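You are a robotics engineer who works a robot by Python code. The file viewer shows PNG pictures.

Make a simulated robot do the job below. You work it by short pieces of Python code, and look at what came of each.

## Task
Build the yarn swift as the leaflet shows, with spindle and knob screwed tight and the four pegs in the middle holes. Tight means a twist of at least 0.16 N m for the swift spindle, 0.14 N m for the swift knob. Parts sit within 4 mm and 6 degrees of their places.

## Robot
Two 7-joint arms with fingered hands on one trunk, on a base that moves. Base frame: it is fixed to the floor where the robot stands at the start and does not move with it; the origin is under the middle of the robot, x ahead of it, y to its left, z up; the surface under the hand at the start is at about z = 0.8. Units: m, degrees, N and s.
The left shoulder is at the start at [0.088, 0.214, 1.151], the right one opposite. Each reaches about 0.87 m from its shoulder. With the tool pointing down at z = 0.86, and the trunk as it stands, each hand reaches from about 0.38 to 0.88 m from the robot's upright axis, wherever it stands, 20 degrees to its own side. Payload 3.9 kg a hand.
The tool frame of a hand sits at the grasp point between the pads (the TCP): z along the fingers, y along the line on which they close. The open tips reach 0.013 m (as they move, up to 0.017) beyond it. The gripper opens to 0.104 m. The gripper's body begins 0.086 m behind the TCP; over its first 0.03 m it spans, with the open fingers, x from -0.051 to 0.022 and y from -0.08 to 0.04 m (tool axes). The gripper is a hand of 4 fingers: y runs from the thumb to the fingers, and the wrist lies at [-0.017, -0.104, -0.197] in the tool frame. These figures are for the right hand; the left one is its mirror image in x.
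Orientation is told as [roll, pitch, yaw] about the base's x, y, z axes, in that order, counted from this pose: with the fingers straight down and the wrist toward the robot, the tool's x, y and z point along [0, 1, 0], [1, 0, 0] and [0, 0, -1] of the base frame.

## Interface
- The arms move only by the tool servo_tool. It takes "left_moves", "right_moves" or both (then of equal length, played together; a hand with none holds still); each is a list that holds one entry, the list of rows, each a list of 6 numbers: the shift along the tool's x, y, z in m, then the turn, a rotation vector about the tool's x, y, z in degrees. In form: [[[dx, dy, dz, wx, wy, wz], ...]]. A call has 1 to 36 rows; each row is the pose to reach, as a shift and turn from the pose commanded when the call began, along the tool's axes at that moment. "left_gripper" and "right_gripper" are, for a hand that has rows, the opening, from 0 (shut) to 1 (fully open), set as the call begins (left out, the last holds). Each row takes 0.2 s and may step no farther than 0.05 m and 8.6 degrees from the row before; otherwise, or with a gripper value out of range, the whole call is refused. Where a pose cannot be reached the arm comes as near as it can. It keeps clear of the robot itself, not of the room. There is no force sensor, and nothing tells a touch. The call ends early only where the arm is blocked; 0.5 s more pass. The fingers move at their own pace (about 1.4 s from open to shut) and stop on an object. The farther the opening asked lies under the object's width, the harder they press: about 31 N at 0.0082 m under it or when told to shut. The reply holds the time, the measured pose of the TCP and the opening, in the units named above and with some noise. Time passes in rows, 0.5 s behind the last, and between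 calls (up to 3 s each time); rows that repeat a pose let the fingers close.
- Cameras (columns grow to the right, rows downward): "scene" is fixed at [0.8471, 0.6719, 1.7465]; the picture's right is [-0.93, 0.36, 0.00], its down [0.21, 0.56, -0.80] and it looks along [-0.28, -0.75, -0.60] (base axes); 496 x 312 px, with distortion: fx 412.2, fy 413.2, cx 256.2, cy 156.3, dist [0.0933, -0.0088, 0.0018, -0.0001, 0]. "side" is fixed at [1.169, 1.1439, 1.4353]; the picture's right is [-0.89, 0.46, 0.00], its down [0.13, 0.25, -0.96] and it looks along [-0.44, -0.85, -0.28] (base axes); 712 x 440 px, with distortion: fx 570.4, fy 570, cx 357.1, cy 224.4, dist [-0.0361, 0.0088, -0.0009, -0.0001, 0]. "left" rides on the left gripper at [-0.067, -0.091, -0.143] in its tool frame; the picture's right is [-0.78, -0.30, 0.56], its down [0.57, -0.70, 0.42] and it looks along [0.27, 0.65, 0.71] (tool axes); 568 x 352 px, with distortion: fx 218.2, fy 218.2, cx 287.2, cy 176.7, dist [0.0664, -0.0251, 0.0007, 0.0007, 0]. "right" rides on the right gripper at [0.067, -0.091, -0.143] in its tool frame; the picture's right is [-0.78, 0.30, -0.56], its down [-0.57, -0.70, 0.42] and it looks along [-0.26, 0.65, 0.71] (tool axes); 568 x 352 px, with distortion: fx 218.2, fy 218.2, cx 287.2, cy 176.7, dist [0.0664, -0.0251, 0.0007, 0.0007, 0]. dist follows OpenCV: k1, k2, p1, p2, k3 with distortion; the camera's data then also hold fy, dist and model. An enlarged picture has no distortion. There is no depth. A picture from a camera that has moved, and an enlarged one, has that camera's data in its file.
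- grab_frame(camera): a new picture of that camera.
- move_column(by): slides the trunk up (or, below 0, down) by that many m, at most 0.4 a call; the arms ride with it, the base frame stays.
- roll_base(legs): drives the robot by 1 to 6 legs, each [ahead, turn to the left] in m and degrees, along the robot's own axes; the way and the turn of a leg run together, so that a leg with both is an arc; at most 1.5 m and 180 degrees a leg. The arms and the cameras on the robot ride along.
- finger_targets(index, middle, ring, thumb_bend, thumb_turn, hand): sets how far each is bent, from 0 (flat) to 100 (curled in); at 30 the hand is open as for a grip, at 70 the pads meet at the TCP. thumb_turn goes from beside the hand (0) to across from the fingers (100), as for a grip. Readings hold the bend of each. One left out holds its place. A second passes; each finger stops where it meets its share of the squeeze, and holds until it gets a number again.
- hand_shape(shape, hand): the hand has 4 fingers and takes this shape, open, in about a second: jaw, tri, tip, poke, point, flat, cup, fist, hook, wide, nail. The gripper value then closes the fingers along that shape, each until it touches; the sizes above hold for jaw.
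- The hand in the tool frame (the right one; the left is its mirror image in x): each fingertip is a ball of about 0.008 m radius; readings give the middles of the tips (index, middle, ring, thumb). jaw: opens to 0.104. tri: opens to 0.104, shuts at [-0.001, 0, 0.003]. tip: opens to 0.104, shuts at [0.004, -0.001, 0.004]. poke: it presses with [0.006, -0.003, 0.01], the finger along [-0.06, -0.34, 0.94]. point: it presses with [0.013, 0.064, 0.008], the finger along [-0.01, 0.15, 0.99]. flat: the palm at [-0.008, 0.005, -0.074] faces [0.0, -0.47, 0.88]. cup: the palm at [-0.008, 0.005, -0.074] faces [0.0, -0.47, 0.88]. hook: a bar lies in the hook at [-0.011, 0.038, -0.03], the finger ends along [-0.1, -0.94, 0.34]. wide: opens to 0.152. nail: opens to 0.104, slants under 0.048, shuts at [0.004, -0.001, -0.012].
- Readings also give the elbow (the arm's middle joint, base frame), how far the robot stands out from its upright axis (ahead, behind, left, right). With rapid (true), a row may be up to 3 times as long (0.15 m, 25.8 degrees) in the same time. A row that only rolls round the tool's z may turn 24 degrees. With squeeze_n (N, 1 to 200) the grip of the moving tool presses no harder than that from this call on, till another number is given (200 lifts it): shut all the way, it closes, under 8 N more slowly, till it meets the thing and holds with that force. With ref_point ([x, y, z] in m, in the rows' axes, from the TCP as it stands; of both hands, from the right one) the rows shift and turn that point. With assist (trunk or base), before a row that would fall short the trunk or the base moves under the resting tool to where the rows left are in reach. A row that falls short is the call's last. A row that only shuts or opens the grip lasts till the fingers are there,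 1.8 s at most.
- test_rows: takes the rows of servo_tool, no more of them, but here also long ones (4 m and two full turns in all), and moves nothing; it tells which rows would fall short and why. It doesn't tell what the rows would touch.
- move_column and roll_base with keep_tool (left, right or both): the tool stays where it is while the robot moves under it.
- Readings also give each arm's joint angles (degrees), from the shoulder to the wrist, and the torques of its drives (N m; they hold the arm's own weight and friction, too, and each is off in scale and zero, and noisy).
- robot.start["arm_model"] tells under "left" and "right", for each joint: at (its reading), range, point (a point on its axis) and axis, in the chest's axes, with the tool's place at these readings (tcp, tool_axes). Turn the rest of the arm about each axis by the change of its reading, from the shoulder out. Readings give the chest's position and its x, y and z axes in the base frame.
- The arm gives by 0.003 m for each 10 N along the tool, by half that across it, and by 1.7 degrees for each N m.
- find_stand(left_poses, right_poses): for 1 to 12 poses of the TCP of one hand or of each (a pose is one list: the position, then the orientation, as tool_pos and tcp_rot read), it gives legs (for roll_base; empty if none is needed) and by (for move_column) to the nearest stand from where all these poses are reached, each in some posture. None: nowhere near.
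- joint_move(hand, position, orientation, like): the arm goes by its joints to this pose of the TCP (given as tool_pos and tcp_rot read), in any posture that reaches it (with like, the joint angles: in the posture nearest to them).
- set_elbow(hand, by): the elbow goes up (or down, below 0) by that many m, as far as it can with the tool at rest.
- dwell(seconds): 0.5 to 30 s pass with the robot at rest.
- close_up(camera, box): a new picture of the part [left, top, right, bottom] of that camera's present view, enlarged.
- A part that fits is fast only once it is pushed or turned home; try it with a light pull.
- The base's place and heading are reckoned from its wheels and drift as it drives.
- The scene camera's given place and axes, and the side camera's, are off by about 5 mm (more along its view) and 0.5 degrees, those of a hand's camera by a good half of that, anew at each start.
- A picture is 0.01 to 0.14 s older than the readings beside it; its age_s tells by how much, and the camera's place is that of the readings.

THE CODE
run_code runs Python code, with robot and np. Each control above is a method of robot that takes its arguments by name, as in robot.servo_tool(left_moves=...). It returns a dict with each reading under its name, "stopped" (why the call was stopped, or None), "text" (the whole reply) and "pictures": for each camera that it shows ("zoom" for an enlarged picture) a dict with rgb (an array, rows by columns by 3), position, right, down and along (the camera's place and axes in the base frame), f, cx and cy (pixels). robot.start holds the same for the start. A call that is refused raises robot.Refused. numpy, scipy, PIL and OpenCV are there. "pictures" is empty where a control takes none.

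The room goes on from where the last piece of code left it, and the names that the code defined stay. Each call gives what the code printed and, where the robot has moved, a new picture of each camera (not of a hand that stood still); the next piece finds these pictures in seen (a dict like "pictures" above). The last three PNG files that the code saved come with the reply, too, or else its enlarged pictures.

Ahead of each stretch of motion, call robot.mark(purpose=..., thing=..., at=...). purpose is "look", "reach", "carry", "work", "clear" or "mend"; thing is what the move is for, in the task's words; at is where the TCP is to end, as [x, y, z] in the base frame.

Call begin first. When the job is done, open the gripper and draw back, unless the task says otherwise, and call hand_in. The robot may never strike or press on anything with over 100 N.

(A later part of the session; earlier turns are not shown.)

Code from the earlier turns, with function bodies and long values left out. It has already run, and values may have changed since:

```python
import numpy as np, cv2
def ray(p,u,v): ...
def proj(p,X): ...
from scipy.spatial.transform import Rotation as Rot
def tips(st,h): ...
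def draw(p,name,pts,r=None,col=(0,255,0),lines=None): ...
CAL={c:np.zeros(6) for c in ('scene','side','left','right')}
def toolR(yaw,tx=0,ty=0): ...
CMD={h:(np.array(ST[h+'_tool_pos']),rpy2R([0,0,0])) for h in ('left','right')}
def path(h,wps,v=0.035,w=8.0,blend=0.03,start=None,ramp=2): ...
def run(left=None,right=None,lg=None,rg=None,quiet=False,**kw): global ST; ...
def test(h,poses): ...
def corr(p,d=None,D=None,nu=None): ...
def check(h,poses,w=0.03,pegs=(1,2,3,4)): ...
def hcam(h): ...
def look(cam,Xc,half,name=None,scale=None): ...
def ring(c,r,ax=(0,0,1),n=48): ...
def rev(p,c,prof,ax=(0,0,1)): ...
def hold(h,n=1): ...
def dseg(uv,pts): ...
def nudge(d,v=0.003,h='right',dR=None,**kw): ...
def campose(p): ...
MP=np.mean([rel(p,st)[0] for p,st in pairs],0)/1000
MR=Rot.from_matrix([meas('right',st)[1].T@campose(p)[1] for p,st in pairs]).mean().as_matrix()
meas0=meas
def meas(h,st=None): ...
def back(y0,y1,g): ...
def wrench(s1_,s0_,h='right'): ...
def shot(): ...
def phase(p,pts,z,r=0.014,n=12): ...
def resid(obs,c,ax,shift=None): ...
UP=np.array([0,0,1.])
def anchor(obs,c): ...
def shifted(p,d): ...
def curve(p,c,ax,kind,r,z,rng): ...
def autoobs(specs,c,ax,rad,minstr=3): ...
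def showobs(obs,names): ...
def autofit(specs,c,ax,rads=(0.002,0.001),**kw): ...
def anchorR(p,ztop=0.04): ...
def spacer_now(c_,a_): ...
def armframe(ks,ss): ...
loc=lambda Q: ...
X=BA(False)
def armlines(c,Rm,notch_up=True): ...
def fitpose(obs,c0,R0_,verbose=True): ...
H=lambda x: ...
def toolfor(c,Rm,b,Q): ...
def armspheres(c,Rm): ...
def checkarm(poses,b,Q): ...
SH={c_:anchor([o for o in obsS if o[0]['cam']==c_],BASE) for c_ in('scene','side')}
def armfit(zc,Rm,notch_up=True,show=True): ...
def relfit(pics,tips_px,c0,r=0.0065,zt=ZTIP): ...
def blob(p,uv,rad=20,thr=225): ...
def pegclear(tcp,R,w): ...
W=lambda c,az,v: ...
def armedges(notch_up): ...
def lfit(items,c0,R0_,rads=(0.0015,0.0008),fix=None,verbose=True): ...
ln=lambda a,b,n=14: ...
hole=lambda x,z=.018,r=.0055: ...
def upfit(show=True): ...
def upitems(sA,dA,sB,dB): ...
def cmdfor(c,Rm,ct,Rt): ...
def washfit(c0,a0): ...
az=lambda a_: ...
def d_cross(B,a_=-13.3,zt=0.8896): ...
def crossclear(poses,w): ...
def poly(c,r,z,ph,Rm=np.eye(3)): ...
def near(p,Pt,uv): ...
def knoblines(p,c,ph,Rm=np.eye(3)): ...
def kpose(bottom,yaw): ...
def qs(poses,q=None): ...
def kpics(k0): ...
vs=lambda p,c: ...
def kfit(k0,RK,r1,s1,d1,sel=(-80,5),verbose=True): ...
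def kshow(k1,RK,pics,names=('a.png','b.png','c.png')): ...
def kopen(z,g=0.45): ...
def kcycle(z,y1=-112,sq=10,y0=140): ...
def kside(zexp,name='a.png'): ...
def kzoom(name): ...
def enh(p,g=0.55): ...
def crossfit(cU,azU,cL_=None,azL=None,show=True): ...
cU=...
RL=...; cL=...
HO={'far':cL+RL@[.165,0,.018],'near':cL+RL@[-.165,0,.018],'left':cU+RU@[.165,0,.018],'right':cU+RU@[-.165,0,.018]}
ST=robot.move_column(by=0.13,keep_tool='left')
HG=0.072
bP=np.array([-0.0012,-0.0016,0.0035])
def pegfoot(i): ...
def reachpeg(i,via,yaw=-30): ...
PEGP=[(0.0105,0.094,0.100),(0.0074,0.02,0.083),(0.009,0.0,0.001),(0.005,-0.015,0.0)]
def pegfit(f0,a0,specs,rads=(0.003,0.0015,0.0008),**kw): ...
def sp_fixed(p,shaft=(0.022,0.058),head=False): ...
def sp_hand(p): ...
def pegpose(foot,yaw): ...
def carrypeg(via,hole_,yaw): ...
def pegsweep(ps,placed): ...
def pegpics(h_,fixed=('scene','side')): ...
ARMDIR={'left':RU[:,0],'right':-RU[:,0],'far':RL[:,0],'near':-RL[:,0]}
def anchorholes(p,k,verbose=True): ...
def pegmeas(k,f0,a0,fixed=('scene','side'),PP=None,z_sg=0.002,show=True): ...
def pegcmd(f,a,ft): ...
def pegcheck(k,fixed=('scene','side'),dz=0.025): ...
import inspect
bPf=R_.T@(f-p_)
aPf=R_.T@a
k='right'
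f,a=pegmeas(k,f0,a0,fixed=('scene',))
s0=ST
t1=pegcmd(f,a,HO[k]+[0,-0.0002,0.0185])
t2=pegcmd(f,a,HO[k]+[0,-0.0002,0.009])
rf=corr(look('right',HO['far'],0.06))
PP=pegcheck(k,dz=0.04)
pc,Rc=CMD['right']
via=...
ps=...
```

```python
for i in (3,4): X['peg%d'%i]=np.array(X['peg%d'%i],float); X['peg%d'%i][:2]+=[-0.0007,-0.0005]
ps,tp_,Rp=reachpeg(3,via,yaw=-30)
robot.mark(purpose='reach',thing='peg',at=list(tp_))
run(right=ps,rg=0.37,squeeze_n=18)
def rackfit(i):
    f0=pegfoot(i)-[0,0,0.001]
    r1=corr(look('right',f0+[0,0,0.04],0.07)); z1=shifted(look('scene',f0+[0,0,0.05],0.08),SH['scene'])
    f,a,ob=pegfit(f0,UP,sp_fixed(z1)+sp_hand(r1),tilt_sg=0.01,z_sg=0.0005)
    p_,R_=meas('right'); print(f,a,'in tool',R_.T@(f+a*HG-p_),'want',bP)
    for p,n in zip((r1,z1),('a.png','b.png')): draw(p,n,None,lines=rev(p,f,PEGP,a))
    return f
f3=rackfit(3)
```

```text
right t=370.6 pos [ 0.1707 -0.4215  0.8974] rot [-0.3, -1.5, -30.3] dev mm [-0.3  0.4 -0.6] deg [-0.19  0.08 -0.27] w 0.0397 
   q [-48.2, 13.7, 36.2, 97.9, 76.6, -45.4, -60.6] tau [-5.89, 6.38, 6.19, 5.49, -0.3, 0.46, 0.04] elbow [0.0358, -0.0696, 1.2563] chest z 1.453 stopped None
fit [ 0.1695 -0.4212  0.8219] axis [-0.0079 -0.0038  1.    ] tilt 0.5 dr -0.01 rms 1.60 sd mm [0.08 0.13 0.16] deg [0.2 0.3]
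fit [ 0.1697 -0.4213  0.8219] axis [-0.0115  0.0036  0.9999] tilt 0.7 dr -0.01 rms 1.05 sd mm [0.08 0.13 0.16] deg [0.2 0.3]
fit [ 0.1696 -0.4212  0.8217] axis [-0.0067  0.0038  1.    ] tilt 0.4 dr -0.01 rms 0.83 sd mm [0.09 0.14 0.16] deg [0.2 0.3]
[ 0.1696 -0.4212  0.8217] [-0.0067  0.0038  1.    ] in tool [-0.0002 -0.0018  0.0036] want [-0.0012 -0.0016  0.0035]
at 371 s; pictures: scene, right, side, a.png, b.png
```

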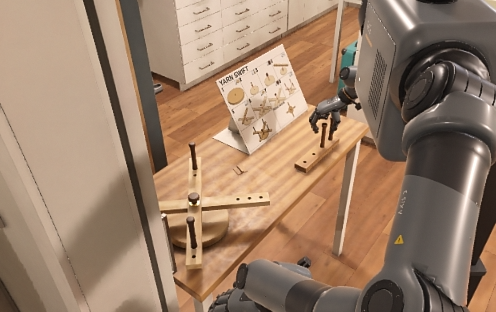

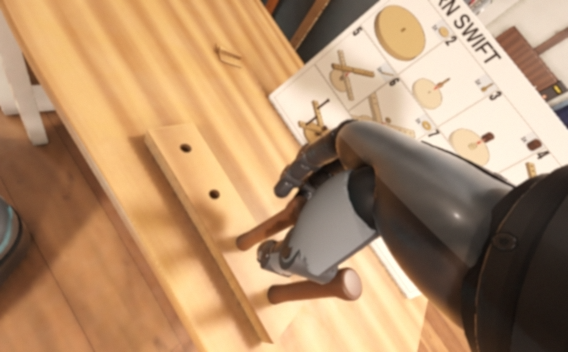

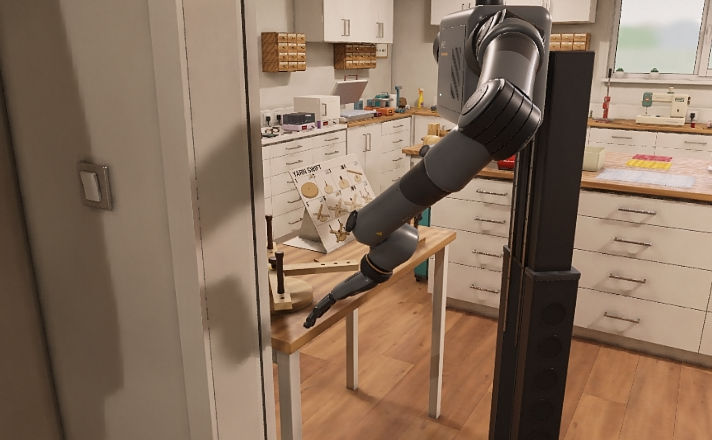

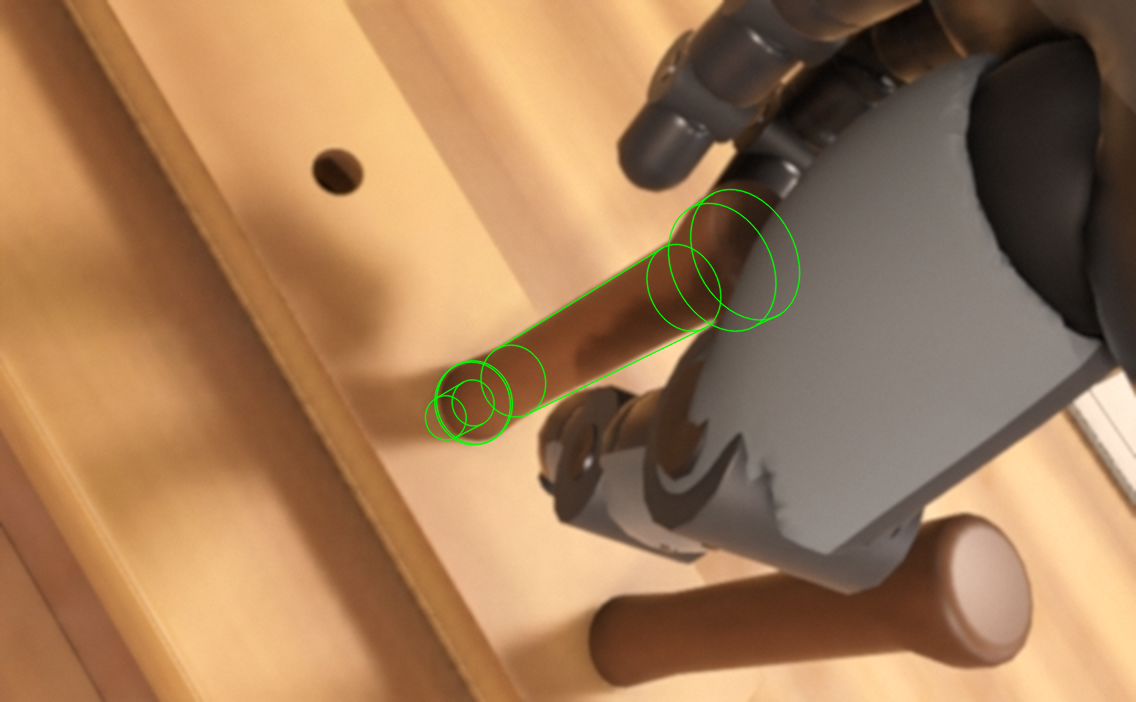

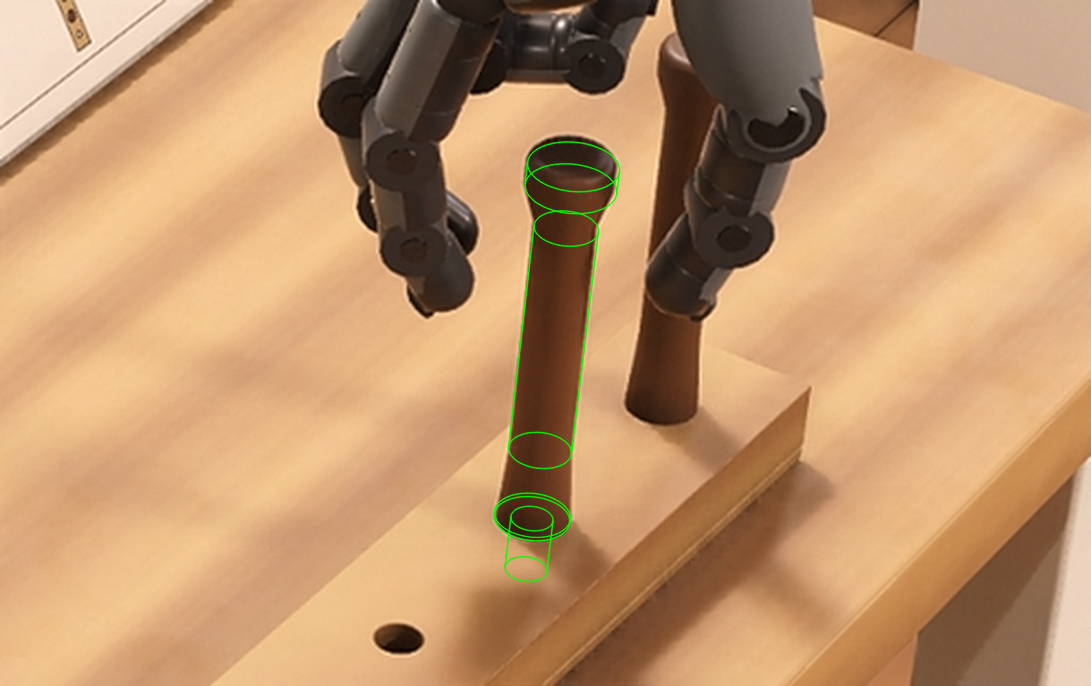

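```python
def takepeg(fr,k):
    global bPf,aPf
    run(right=hold('right'),rg=0,squeeze_n=18)
    print(ST['right_fingertips'],ST['right_bend'])
    p_,R_=meas('right'); bPf=R_.T@(fr-p_); aPf=R_.T@UP
    if not 0.003<ST['right_grip_width']<0.012: return
    robot.mark(purpose='carry',thing='peg',at=list(pegpose(HO[k],-30)[0]))
    pc,Rc=CMD['right']; run(right=path('right',[(pc+[0,0,0.018],Rc,0.007),(pc+[0,0,0.042],Rc,0.012)],ramp=1))
    p_,R_=meas('right'); f0=p_+R_@bPf; a0=R_@aPf
    r1=corr(look('right',f0+[0,0,0.02],0.05)); z1=shifted(look('scene',f0+[0,0,0.03],0.06),SH['scene'])
    f,a,ob=pegfit(f0,a0,sp_fixed(z1)+sp_hand(r1),tilt_sg=0.05,z_sg=0.002)
    print('old',bPf,aPf,'new',R_.T@(f-p_),R_.T@a,ST['right_fingertips'],ST['right_bend'])
    bPf=R_.T@(f-p_); aPf=R_.T@a
    for p,n in zip((r1,z1),('a.png','b.png')): draw(p,n,None,lines=rev(p,f,PEGP,a))
k='far'
takepeg(f3,k)
```

```text
right t=372.9 pos [ 0.1707 -0.4216  0.8975] rot [-0.3, -1.5, -30.3] dev mm [-0.3  0.3 -0.5] deg [-0.2   0.09 -0.28] w 0.0053 
   q [-48.2, 13.7, 36.2, 98.0, 76.6, -45.4, -60.6] tau [-5.71, 6.86, 6.86, 5.27, -0.25, 0.41, 0.0] elbow [0.0358, -0.0696, 1.2563] chest z 1.453 stopped None
[[0.0071, 0.0074, 0.0038], [-0.0101, 0.0076, 0.0041], [-0.0301, -0.0065, -0.059], [0.0004, -0.0132, 0.0018]] [70.0, 70.0, 99.0, 66.0, 100.0]
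right t=374.5 pos [ 0.1716 -0.42    0.9398] rot [-0.4, -1.5, -30.3] dev mm [ 0.5  1.9 -0.3] deg [-0.27  0.2  -0.23] w 0.0053 
   q [-52.6, 13.4, 37.5, 106.3, 75.1, -47.5, -54.6] tau [-6.44, 6.5, 6.41, 6.15, -0.23, 0.36, 0.08] elbow [0.0234, -0.0567, 1.2753] chest z 1.453 stopped None
fit [ 0.1691 -0.4209  0.8637] axis [ 0.0089 -0.0033  1.    ] tilt 0.5 dr -0.02 rms 1.15 sd mm [0.06 0.1  0.11] deg [0.1 0.2]
fit [ 0.1692 -0.4208  0.8638] axis [ 0.006  -0.0069  1.    ] tilt 0.5 dr -0.02 rms 1.14 sd mm [0.06 0.1  0.12] deg [0.1 0.2]
fit [ 0.1692 -0.4207  0.8637] axis [ 0.0065 -0.0061  1.    ] tilt 0.5 dr -0.02 rms 0.79 sd mm [0.06 0.1  0.12] deg [0.1 0.2]
old [ 0.0001 -0.0032  0.0757] [-0.0038  0.0265 -0.9996] new [-0.0014 -0.0037  0.0761] [-0.0077  0.0341 -0.9994] [[0.0071, 0.0074, 0.0038], [-0.0101, 0.0076, 0.0041], [-0.0303, -0.006, -0.0642], [0.0004, -0.0132, 0.0018]] [70.0, 70.0, 100.0, 66.0, 100.0]
at 375 s; pictures: scene, right, side, a.png, b.png
```

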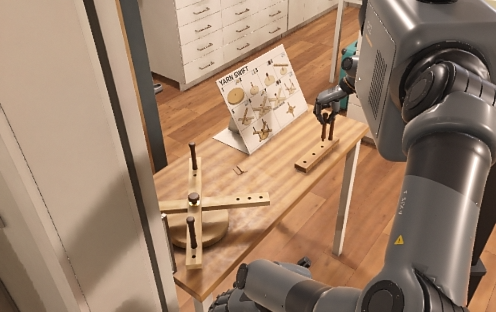

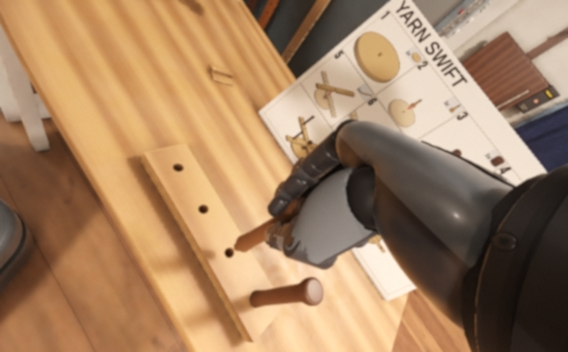

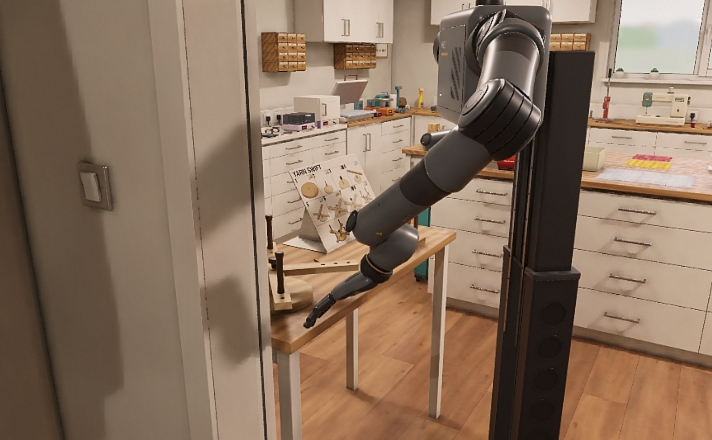

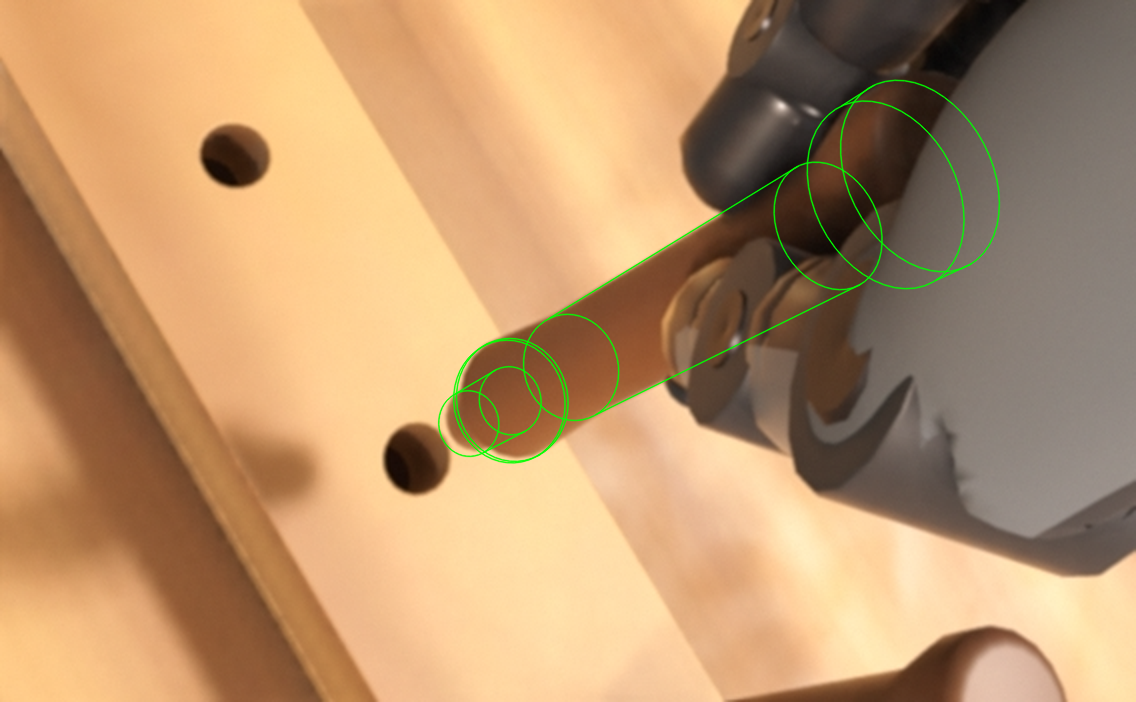

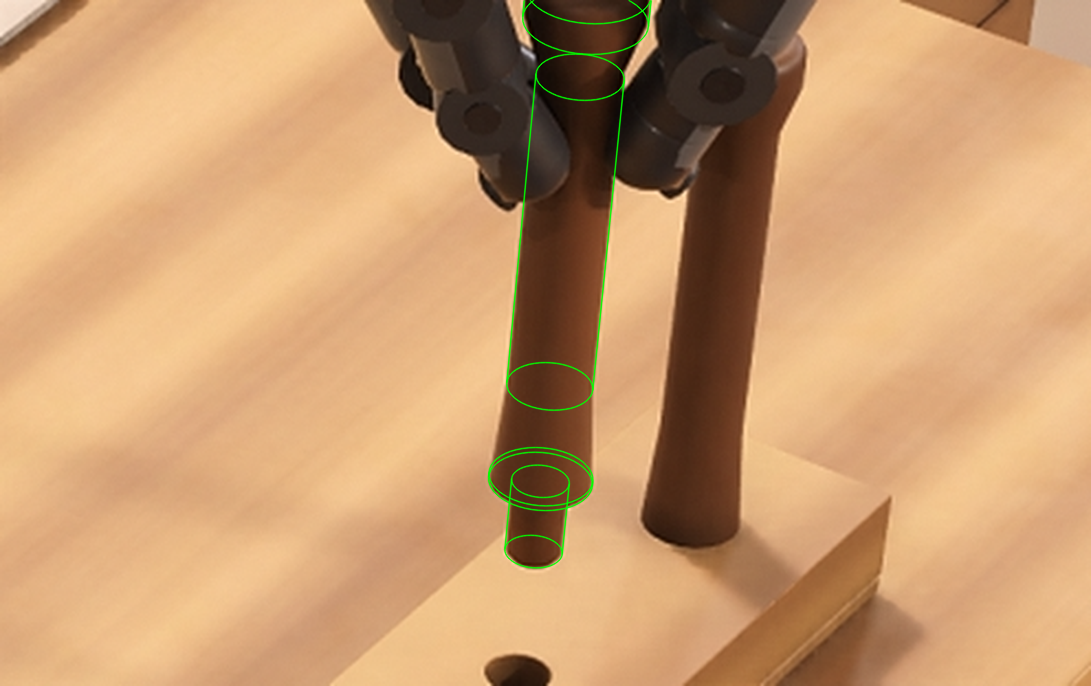

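```python
print(PEGP)
p_,R_=meas('right'); f0=p_+R_@bPf; a0=R_@aPf
r1=corr(look('right',f0+[0,0,0.01],0.03)); z1=shifted(look('scene',f0+[0,0,0.02],0.045),SH['scene'])
f,a,ob=pegfit(f0,a0,sp_fixed(z1)+sp_hand(r1),rads=(0.002,0.0015,0.001,0.0008),tilt_sg=0.05,z_sg=0.002)
print(R_.T@(f-p_),R_.T@a)
print([type(o) for o in ob][:1], [len(o) for o in ob])
for p,n in zip((r1,z1),('a.png','b.png')): draw(p,n,None,lines=rev(p,f,PEGP,a))
```

```text
[(0.0105, 0.094, 0.1), (0.0074, 0.02, 0.083), (0.009, 0.0, 0.001), (0.005, -0.015, 0.0)]
fit [ 0.1692 -0.4209  0.8635] axis [ 0.0063 -0.0057  1.    ] tilt 0.5 dr -0.05 rms 1.68 sd mm [0.04 0.06 0.1 ] deg [0.1 0.1]
fit [ 0.1692 -0.4209  0.8635] axis [ 0.006  -0.0051  1.    ] tilt 0.5 dr -0.05 rms 1.66 sd mm [0.04 0.06 0.1 ] deg [0.1 0.1]
fit [ 0.1692 -0.4209  0.8635] axis [ 0.0062 -0.0054  1.    ] tilt 0.5 dr -0.04 rms 1.61 sd mm [0.04 0.06 0.1 ] deg [0.1 0.1]
fit [ 0.1691 -0.4208  0.8633] axis [ 0.0069 -0.0062  1.    ] tilt 0.5 dr -0.04 rms 1.11 sd mm [0.04 0.07 0.09] deg [0.1 0.1]
[-0.0015 -0.0036  0.0764] [-0.0076  0.0346 -0.9994]
[<class 'tuple'>] [6, 6, 6, 6, 6, 6, 6, 6, 6, 6]
at 375 s; pictures: a.png, b.png
```

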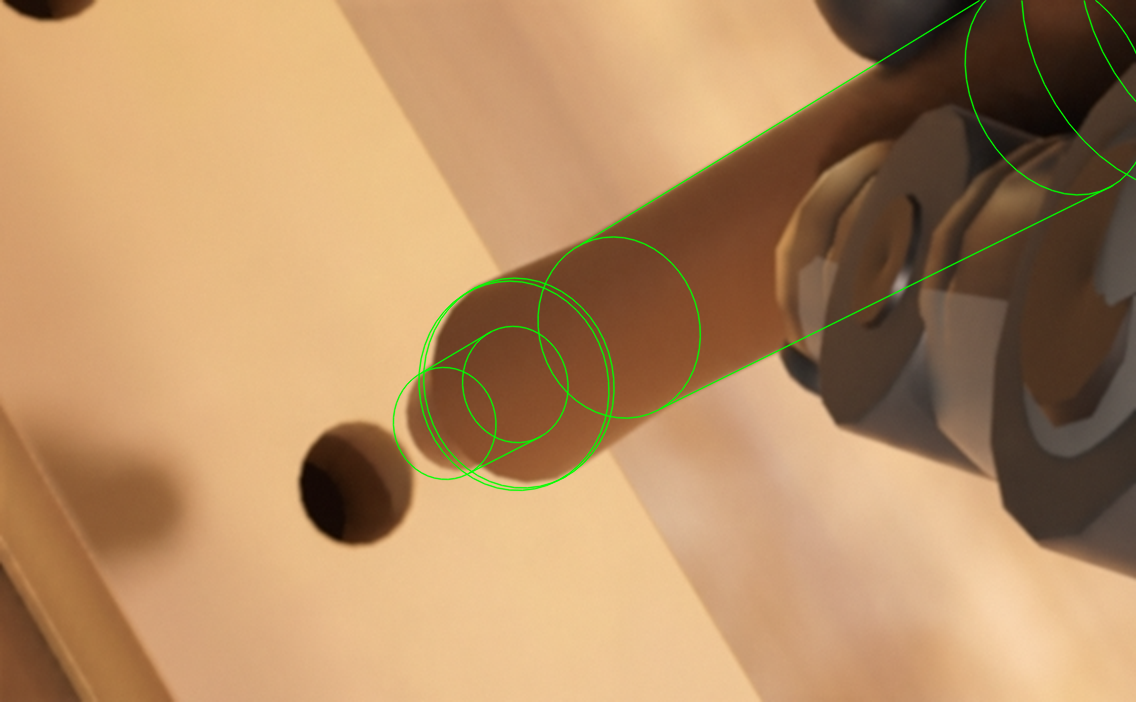

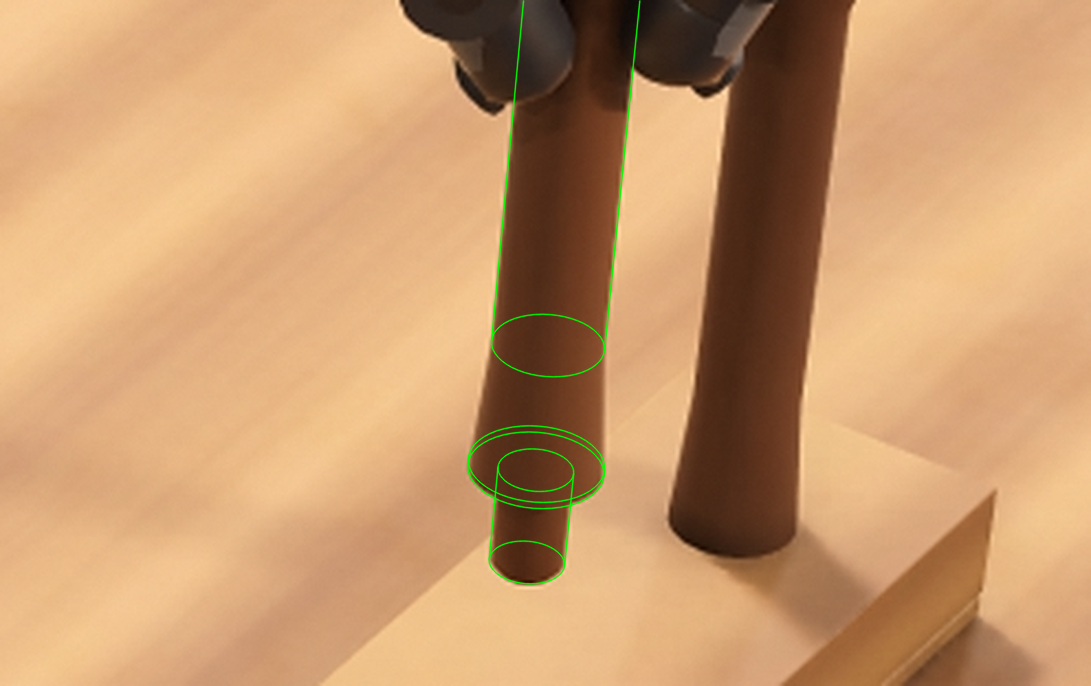

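```python
from scipy.optimize import least_squares
def handfit(p,b0,a0,zs=0.0004,show=None):
    """peg pose in the tool frame from the hand camera alone; the grip point and the length below the grip are priors"""
    M=np.stack([p['right'],p['down'],p['along']],1); R=M@MR.T; o=p['position']-R@MP
    g0=b0+a0*((0.0035-b0[2])/a0[2]); b,a=b0.copy(),a0.copy()
    for rad in(0.003,0.0015,0.0008):
        ob=autoobs(sp_hand(p),o+R@b,R@a,rad)
        def un(x):
            g=np.r_[x[3:5],0.0035]; a=g-x[:3]; return x[:3],a/np.linalg.norm(a)
        def res(x):
            b,a=un(x); c=o+R@b; ax=R@a; out=[]
            for q in ob:
                pts=np.array(q[4],float)
                if q[1]=='ring': out.append(dseg(proj(p,ring(c+ax*q[3],q[2],ax,96)),pts)/2)
                else:
                    d=np.array([ray(p,u,v)[1] for u,v in pts]); n=np.cross(d,ax); n/=np.linalg.norm(n,axis=1)[:,None]
                    out.append((np.abs(n@(c-p['position']))-q[2])*p['f']*p['scale']/((c-p['position'])@p['along'])/2)
            out.append([(x[2]-b0[2])/zs*10]); out.append((x[3:5]-g0[:2])/0.0007*3)
            return np.concatenate(out)
        g=b+a*((0.0035-b[2])/a[2]); s=least_squares(res,np.r_[b,g[:2]],x_scale=.001,loss='soft_l1',f_scale=2); b,a=un(s.x)
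    print('tool foot',b.round(4),'axis',a.round(4),'grip',s.x[3:].round(4),'rms %.2f'%np.sqrt((s.fun**2).mean()))
    if show: draw(p,show,None,lines=rev(p,o+R@b,PEGP,R@a))
    return b,a,o,R
b_,a_,o_,Rr_=handfit(r1,np.r_[bPf[:2],0.0758],aPf,show='a.png')
print(o_-p_)
for yaw in (-30,-40):
    ps=carrypeg([(*pegpose([0.30,-0.385,0.905],-30),0.025),(*pegpose([0.55,-0.305,0.955],yaw),0.045),(*pegpose([0.74,-0.285,0.957],yaw),0.042)],HO[k],yaw)
    check('right',ps,0.03,(4,)); pegsweep(ps,['left','right']); print(qs(ps)[::4].round()); test('right',ps)
```

```text
tool foot [ 0.0008 -0.0036  0.0758] axis [-0.008   0.037  -0.9993] grip [ 0.0002 -0.0009] rms 1.36
[-0.001  -0.0029  0.0001]
rows 25 min clearance leaflet/pegs/wardrobe [0.182 0.043 0.076] at rows [ 8  0 23] ik err 0.0 q end [ 31.   1. -12.  55. -13. -51.  35.]
{'knob': np.float64(0.036), 'left': np.float64(0.196), 'right': np.float64(0.074), 'tip over arms': [42.0, 48.0, 50.0, 50.0, 51.0, 51.0, 48.0, 43.0, 36.0, 29.0, 20.0, 12.0, 7.0, 5.0]}
[[-51.  12.  39. 107.  73. -50. -54.   0.]
 [-47.   3.  35. 120.  54. -54. -42.   0.]
 [-39.  -5.  20. 130.  26. -58. -24.   0.]
 [-22.  -5.   1. 125.  -3. -64.  -2.   0.]
 [  3.  -2.  -5. 100. -12. -66.  15.   0.]
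 [ 28.  -1.  -9.  64. -14. -56.  30.   0.]
 [ 31.   1. -12.  55. -13. -51.  35.   0.]]
every row is in reach
right fingertips at the last pose, as now bent (base frame): [[0.882, -0.265, 0.983], [0.873, -0.28, 0.983], [0.85, -0.288, 1.051], [0.86, -0.26, 0.984]]
rows 25 min clearance leaflet/pegs/wardrobe [0.183 0.043 0.06 ] at rows [ 8  0 23] ik err 0.0001 q end [ 33.  -0. -13.  52. -20. -54.  49.]
{'knob': np.float64(0.036), 'left': np.float64(0.196), 'right': np.float64(0.074), 'tip over arms': [42.0, 48.0, 50.0, 50.0, 51.0, 51.0, 48.0, 43.0, 36.0, 29.0, 20.0, 12.0, 7.0, 5.0]}
[[-51.  12.  39. 107.  73. -50. -54.   0.]
 [-47.   3.  35. 120.  54. -54. -42.   0.]
 [-39.  -7.  19. 130.  22. -57. -21.   0.]
 [-23.  -8.  -1. 123. -13. -63.   9.   0.]
 [  4.  -4.  -6.  98. -21. -67.  27.   0.]
 [ 29.  -2. -10.  61. -21. -59.  44.   0.]
 [ 33.  -0. -13.  52. -20. -54.  49.   0.]]
every row is in reach
right fingertips at the last pose, as now bent (base frame): [[0.882, -0.267, 0.983], [0.871, -0.281, 0.983], [0.847, -0.285, 1.051], [0.862, -0.259, 0.984]]
at 375 s; pictures: scene, side, a.png
```

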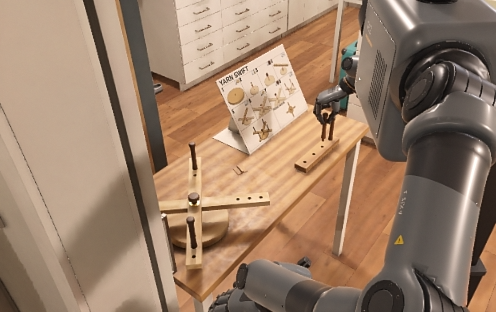

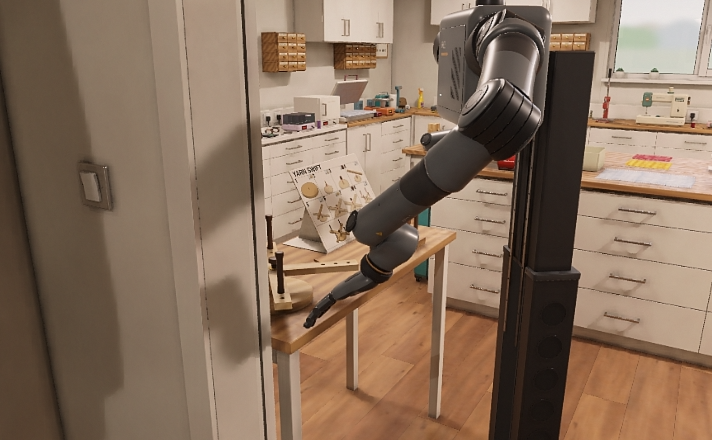

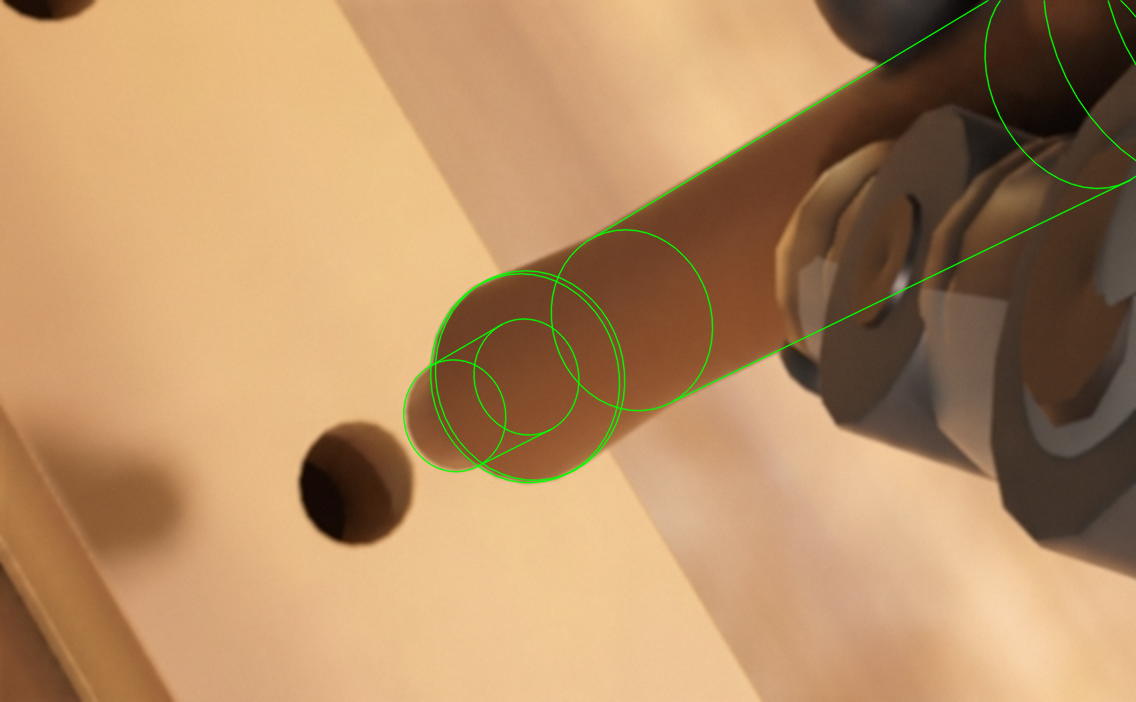

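```python
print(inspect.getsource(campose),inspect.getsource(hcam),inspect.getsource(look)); print(CAL['right'],MP,MR)
raw=look('right',f0+[0,0,0.01],0.03); pr=raw['position']; Mr=np.stack([raw['right'],raw['down'],raw['along']],1)
h=hcam('right'); pc_,Mc_=campose(h)
print(pr-pc_, Rot.from_matrix(Mr.T@Mc_).as_rotvec(degrees=True))
cr=corr(raw); print(cr['position']-pr, Rot.from_matrix(Mr.T@np.stack([cr['right'],cr['down'],cr['along']],1)).as_rotvec(degrees=True))
print(pc_-Mc_@MR.T@MP-p_, meas0('right')[0]-p_)
```

```text
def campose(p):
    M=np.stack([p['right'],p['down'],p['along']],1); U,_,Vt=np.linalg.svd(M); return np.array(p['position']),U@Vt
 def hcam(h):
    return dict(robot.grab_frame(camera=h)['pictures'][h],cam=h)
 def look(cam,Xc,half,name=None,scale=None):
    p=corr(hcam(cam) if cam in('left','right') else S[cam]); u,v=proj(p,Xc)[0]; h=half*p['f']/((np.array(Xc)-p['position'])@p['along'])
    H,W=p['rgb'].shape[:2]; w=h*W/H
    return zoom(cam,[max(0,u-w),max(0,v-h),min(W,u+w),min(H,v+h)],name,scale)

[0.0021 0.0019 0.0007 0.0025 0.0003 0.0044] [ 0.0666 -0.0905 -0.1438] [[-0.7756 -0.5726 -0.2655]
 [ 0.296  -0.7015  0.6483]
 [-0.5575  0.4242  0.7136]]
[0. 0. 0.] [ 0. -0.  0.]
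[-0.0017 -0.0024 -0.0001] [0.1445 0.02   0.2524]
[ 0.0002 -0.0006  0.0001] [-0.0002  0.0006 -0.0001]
at 375 s; pictures: 888_zoom.png
```

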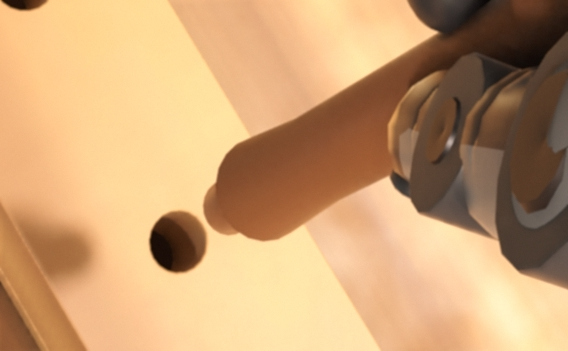

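```python
d_=CAL['right']; MPc=MP+MR@d_[:3]; MRc=MR@Rot.from_rotvec(d_[3:]).as_matrix()
src=inspect.getsource(handfit).replace('R=M@MR.T; o=p[\'position\']-R@MP','R=M@MRc.T; o=p[\'position\']-R@MPc'); exec(src)
b_,a_,o_,Rr_=handfit(r1,np.r_[bPf[:2],0.0759],aPf)
print(o_-p_,bPf,aPf)
assert np.linalg.norm(b_-bPf)<0.0025
bPf,aPf=b_,a_
yaw=-30
ps=carrypeg([(*pegpose([0.30,-0.385,0.905],-30),0.025),(*pegpose([0.55,-0.305,0.955],yaw),0.045),(*pegpose([0.74,-0.285,0.957],yaw),0.042)],HO[k],yaw)
robot.mark(purpose='carry',thing='peg',at=list(pegpose(HO[k],yaw)[0]))
run(right=ps)
def farmeas(k,show='a.png'):
    h_=HO[k]; p=anchorholes(corr(look('right',h_+[0,0,0.02],0.05)),k)
    b,a,o,R=handfit(p,bPf,aPf); f=o+R@b; ax=R@a
    print('foot-hole',((f-h_)*1000).round(2),'tip-hole',((f-ax*0.016-h_)*1000).round(2),'axis',ax.round(3),ST['right_fingertips'])
    draw(p,show,None,lines=rev(p,f,PEGP,ax)+[ring(h_+ARMDIR[k]*d,0.0055) for d in(-0.035,0,0.035)])
    return f,ax
f,a=farmeas(k)
```

```text
tool foot [-0.0016 -0.0032  0.0759] axis [-0.0053  0.0261 -0.9996] grip [-0.0019 -0.0013] rms 0.47
[ 0.0002 -0.0006  0.0001] [-0.0014 -0.0037  0.0761] [-0.0077  0.0341 -0.9994]
right t=379.9 pos [ 0.8712 -0.2682  0.9868] rot [-0.3, -1.5, -30.3] dev mm [-0.  -2.5 -0.2] deg [ 0.03 -0.04 -0.24] w 0.0048 
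   q [33.1, 11.3, -28.5, 57.7, -0.9, -52.1, 45.7] tau [15.27, 0.85, 3.16, 7.62, -1.25, 0.71, 0.02] elbow [0.4274, -0.1855, 1.2255] chest z 1.4528 stopped None
right anchor mm [1.21 0.38 0.08] holes 2 med 0.63
tool foot [-0.0015 -0.0034  0.0759] axis [-0.0056  0.0303 -0.9995] grip [-0.0019 -0.0013] rms 0.35
foot-hole [ 0.88 -1.65 21.03] tip-hole [ 0.84 -1.59  5.03] axis [ 0.002 -0.003  1.   ] [[0.007, 0.0067, 0.0046], [-0.0101, 0.0076, 0.0041], [-0.0306, -0.0038, -0.0642], [0.0004, -0.0132, 0.0018]]
at 380 s; pictures: scene, right, side, a.png
```

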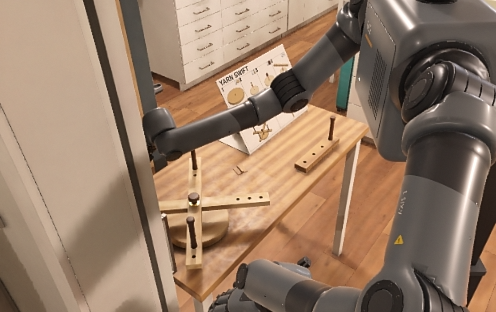

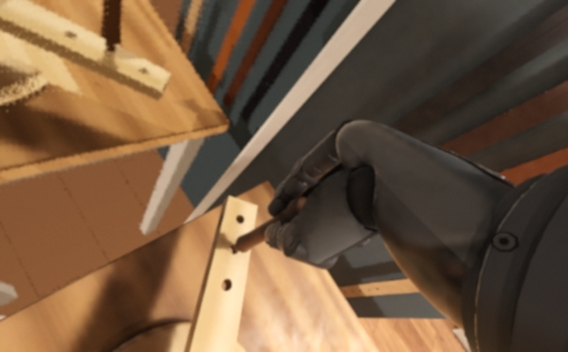

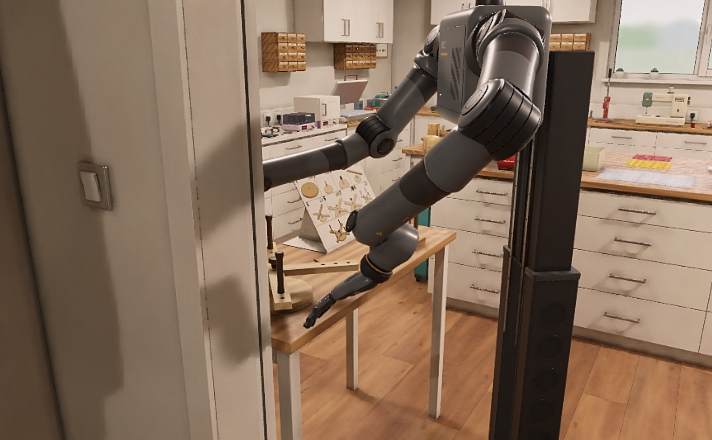

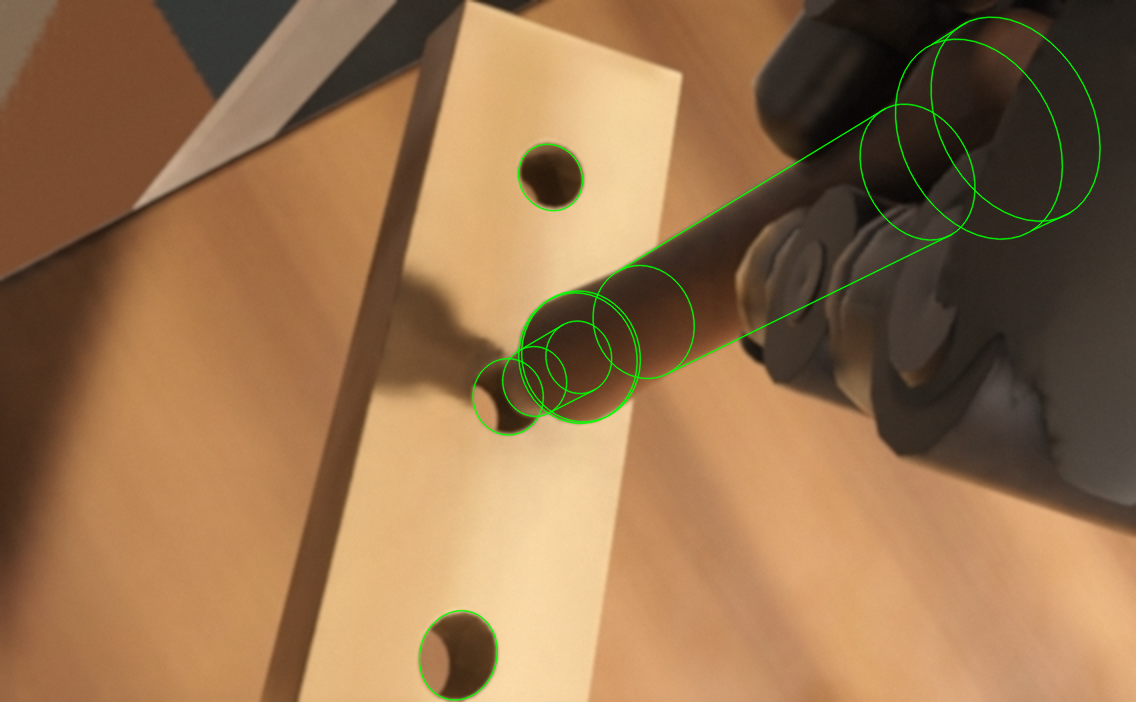

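```python
s0=ST
t1=pegcmd(f,a,HO[k]+[-0.0002,0,0.0185]); t2=pegcmd(f,a,HO[k]+[-0.0002,0,0.009])
run(right=path('right',[(*t1,0.002),(*t2,0.0035)],ramp=1))
print(wrench(ST,s0))
f,a=farmeas(k)
r_=corr(look('right',HO[k]+[0,0,0.01],0.04)); draw(r_,'b.png',None,lines=[ring(HO[k]+ARMDIR[k]*d,0.0055) for d in(-0.035,0.035)])
z_=shifted(look('scene',HO['near'],0.05),SH['scene']); draw(z_,'c.png',None,lines=[ring(HO['near']+ARMDIR['near']*d,0.0055) for d in(-0.035,0,0.035)])
```

```text
right t=381.5 pos [ 0.8703 -0.2651  0.975 ] rot [-0.3, -1.5, -30.3] dev mm [ 0.2 -1.3  0. ] deg [ 0.23  0.06 -0.26] w 0.0048 
   q [33.5, 12.6, -32.2, 56.3, 0.3, -50.4, 48.7] tau [15.21, 1.17, 3.16, 6.47, -1.15, 0.51, -0.01] elbow [0.4271, -0.1899, 1.2269] chest z 1.4516 stopped None
(array([ 0.4, -0.8, -1.4]), array([ 0.01,  0.08, -0.02]), array([1.3 , 0.11]))
right anchor mm [ 0.02 -1.62  0.75] holes 1 med 0.86
tool foot [-0.0008 -0.0025  0.0759] axis [-0.0156  0.0171 -0.9997] grip [-0.0019 -0.0012] rms 0.33
foot-hole [ 0.05 -0.65 10.39] tip-hole [ 0.29 -0.56 -5.61] axis [-0.015 -0.005  1.   ] [[0.007, 0.0067, 0.0046], [-0.0101, 0.0076, 0.0041], [-0.0306, -0.0038, -0.0642], [0.0004, -0.0132, 0.0018]]
at 382 s; pictures: scene, right, side, a.png, b.png, c.png
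```

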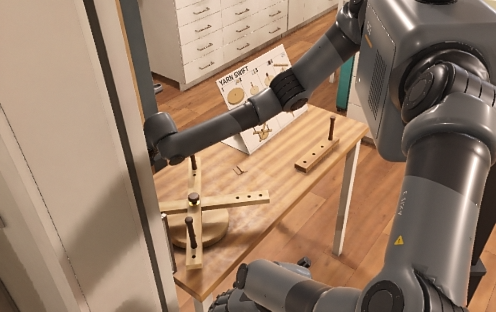

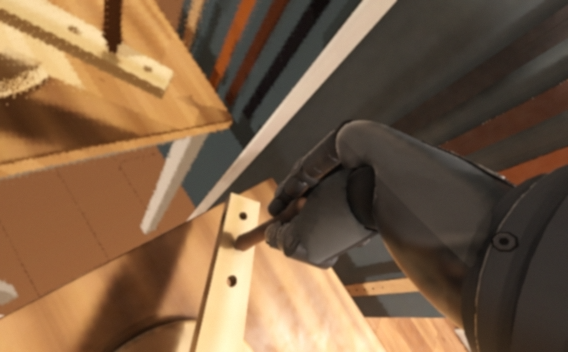

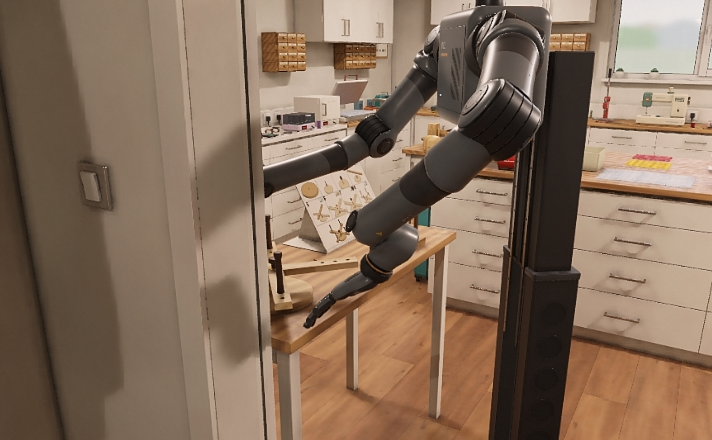

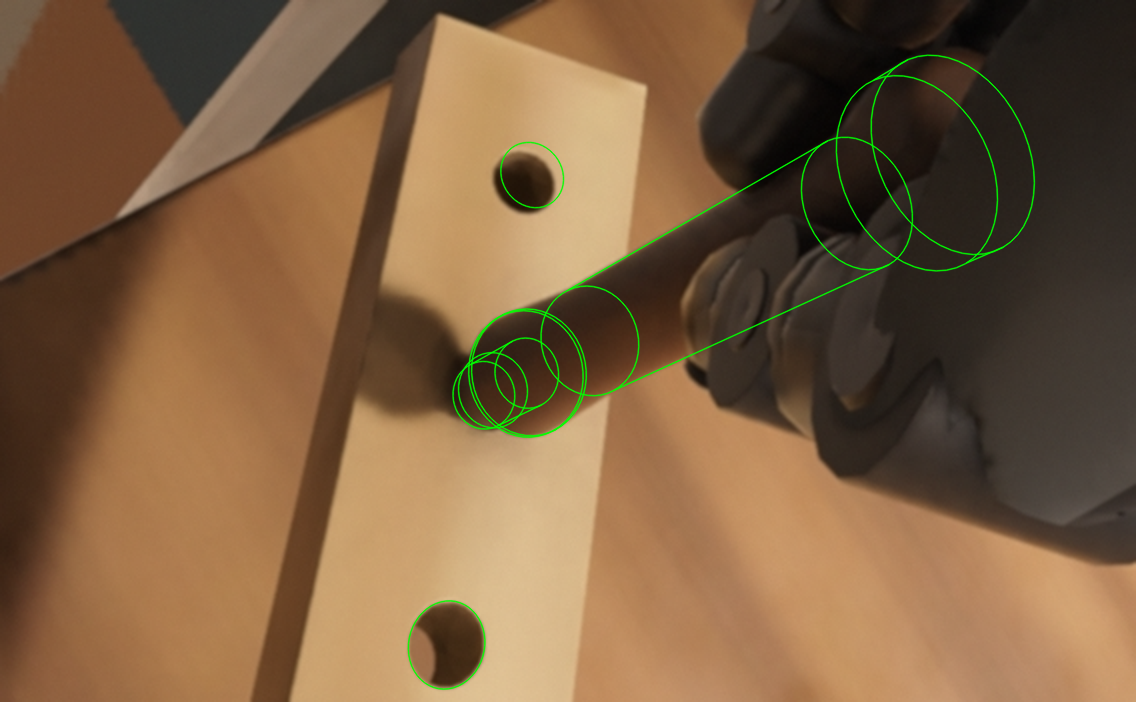

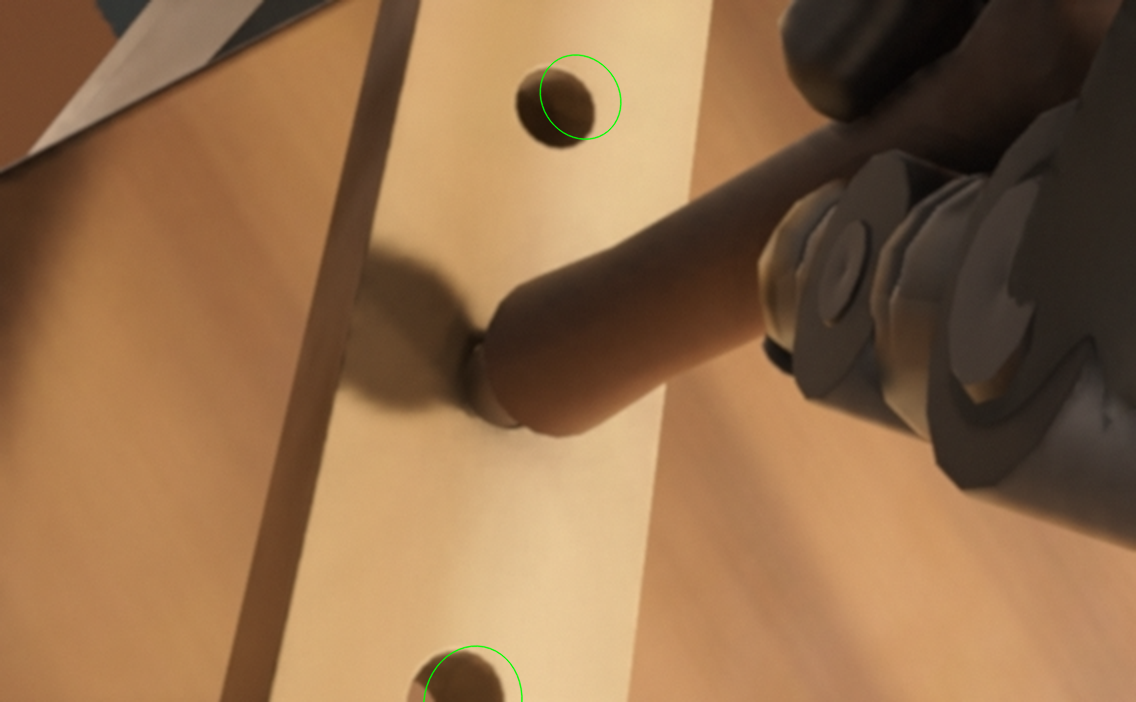

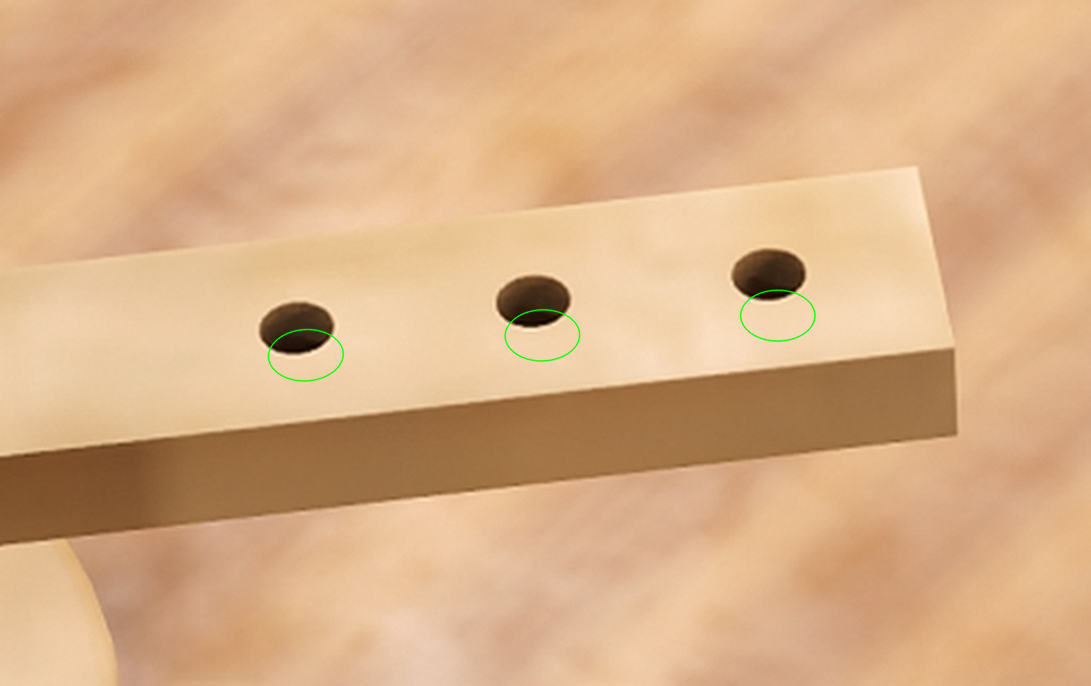

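```python
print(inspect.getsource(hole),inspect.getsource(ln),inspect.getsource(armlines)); print(cL,RL,cU)
r_=corr(look('right',HO[k]+[0,0,0.005],0.06)); zs_=shifted(look('scene',(HO['near']+CB_ if False else HO['near']),0.05),SH['scene'])
rz=corr(look('right',HO[k]+[0,0,0.003],0.02)); draw(rz,'b.png',None)
zd=shifted(look('side',HO['near'],0.06),SH['side']); draw(zd,'c.png',None,lines=[ring(HO['near']+ARMDIR['near']*d,0.0055) for d in(-0.035,0,0.035)])
```

```text
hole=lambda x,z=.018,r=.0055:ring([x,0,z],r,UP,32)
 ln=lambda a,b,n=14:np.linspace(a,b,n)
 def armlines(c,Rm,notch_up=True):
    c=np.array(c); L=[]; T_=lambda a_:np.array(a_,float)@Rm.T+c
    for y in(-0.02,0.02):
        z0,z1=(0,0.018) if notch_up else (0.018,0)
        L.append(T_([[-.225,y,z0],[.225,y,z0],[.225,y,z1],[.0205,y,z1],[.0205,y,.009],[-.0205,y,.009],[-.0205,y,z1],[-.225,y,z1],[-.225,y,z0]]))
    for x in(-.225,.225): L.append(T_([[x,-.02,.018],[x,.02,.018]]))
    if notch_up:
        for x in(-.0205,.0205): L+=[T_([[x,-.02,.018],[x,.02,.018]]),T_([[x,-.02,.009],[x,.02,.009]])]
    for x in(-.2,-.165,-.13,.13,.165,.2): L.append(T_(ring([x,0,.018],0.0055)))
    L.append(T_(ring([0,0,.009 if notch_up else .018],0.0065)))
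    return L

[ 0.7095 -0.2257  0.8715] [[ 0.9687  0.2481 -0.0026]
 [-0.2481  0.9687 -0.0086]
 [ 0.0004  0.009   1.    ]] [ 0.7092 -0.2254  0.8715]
at 382 s; pictures: b.png, c.png
```

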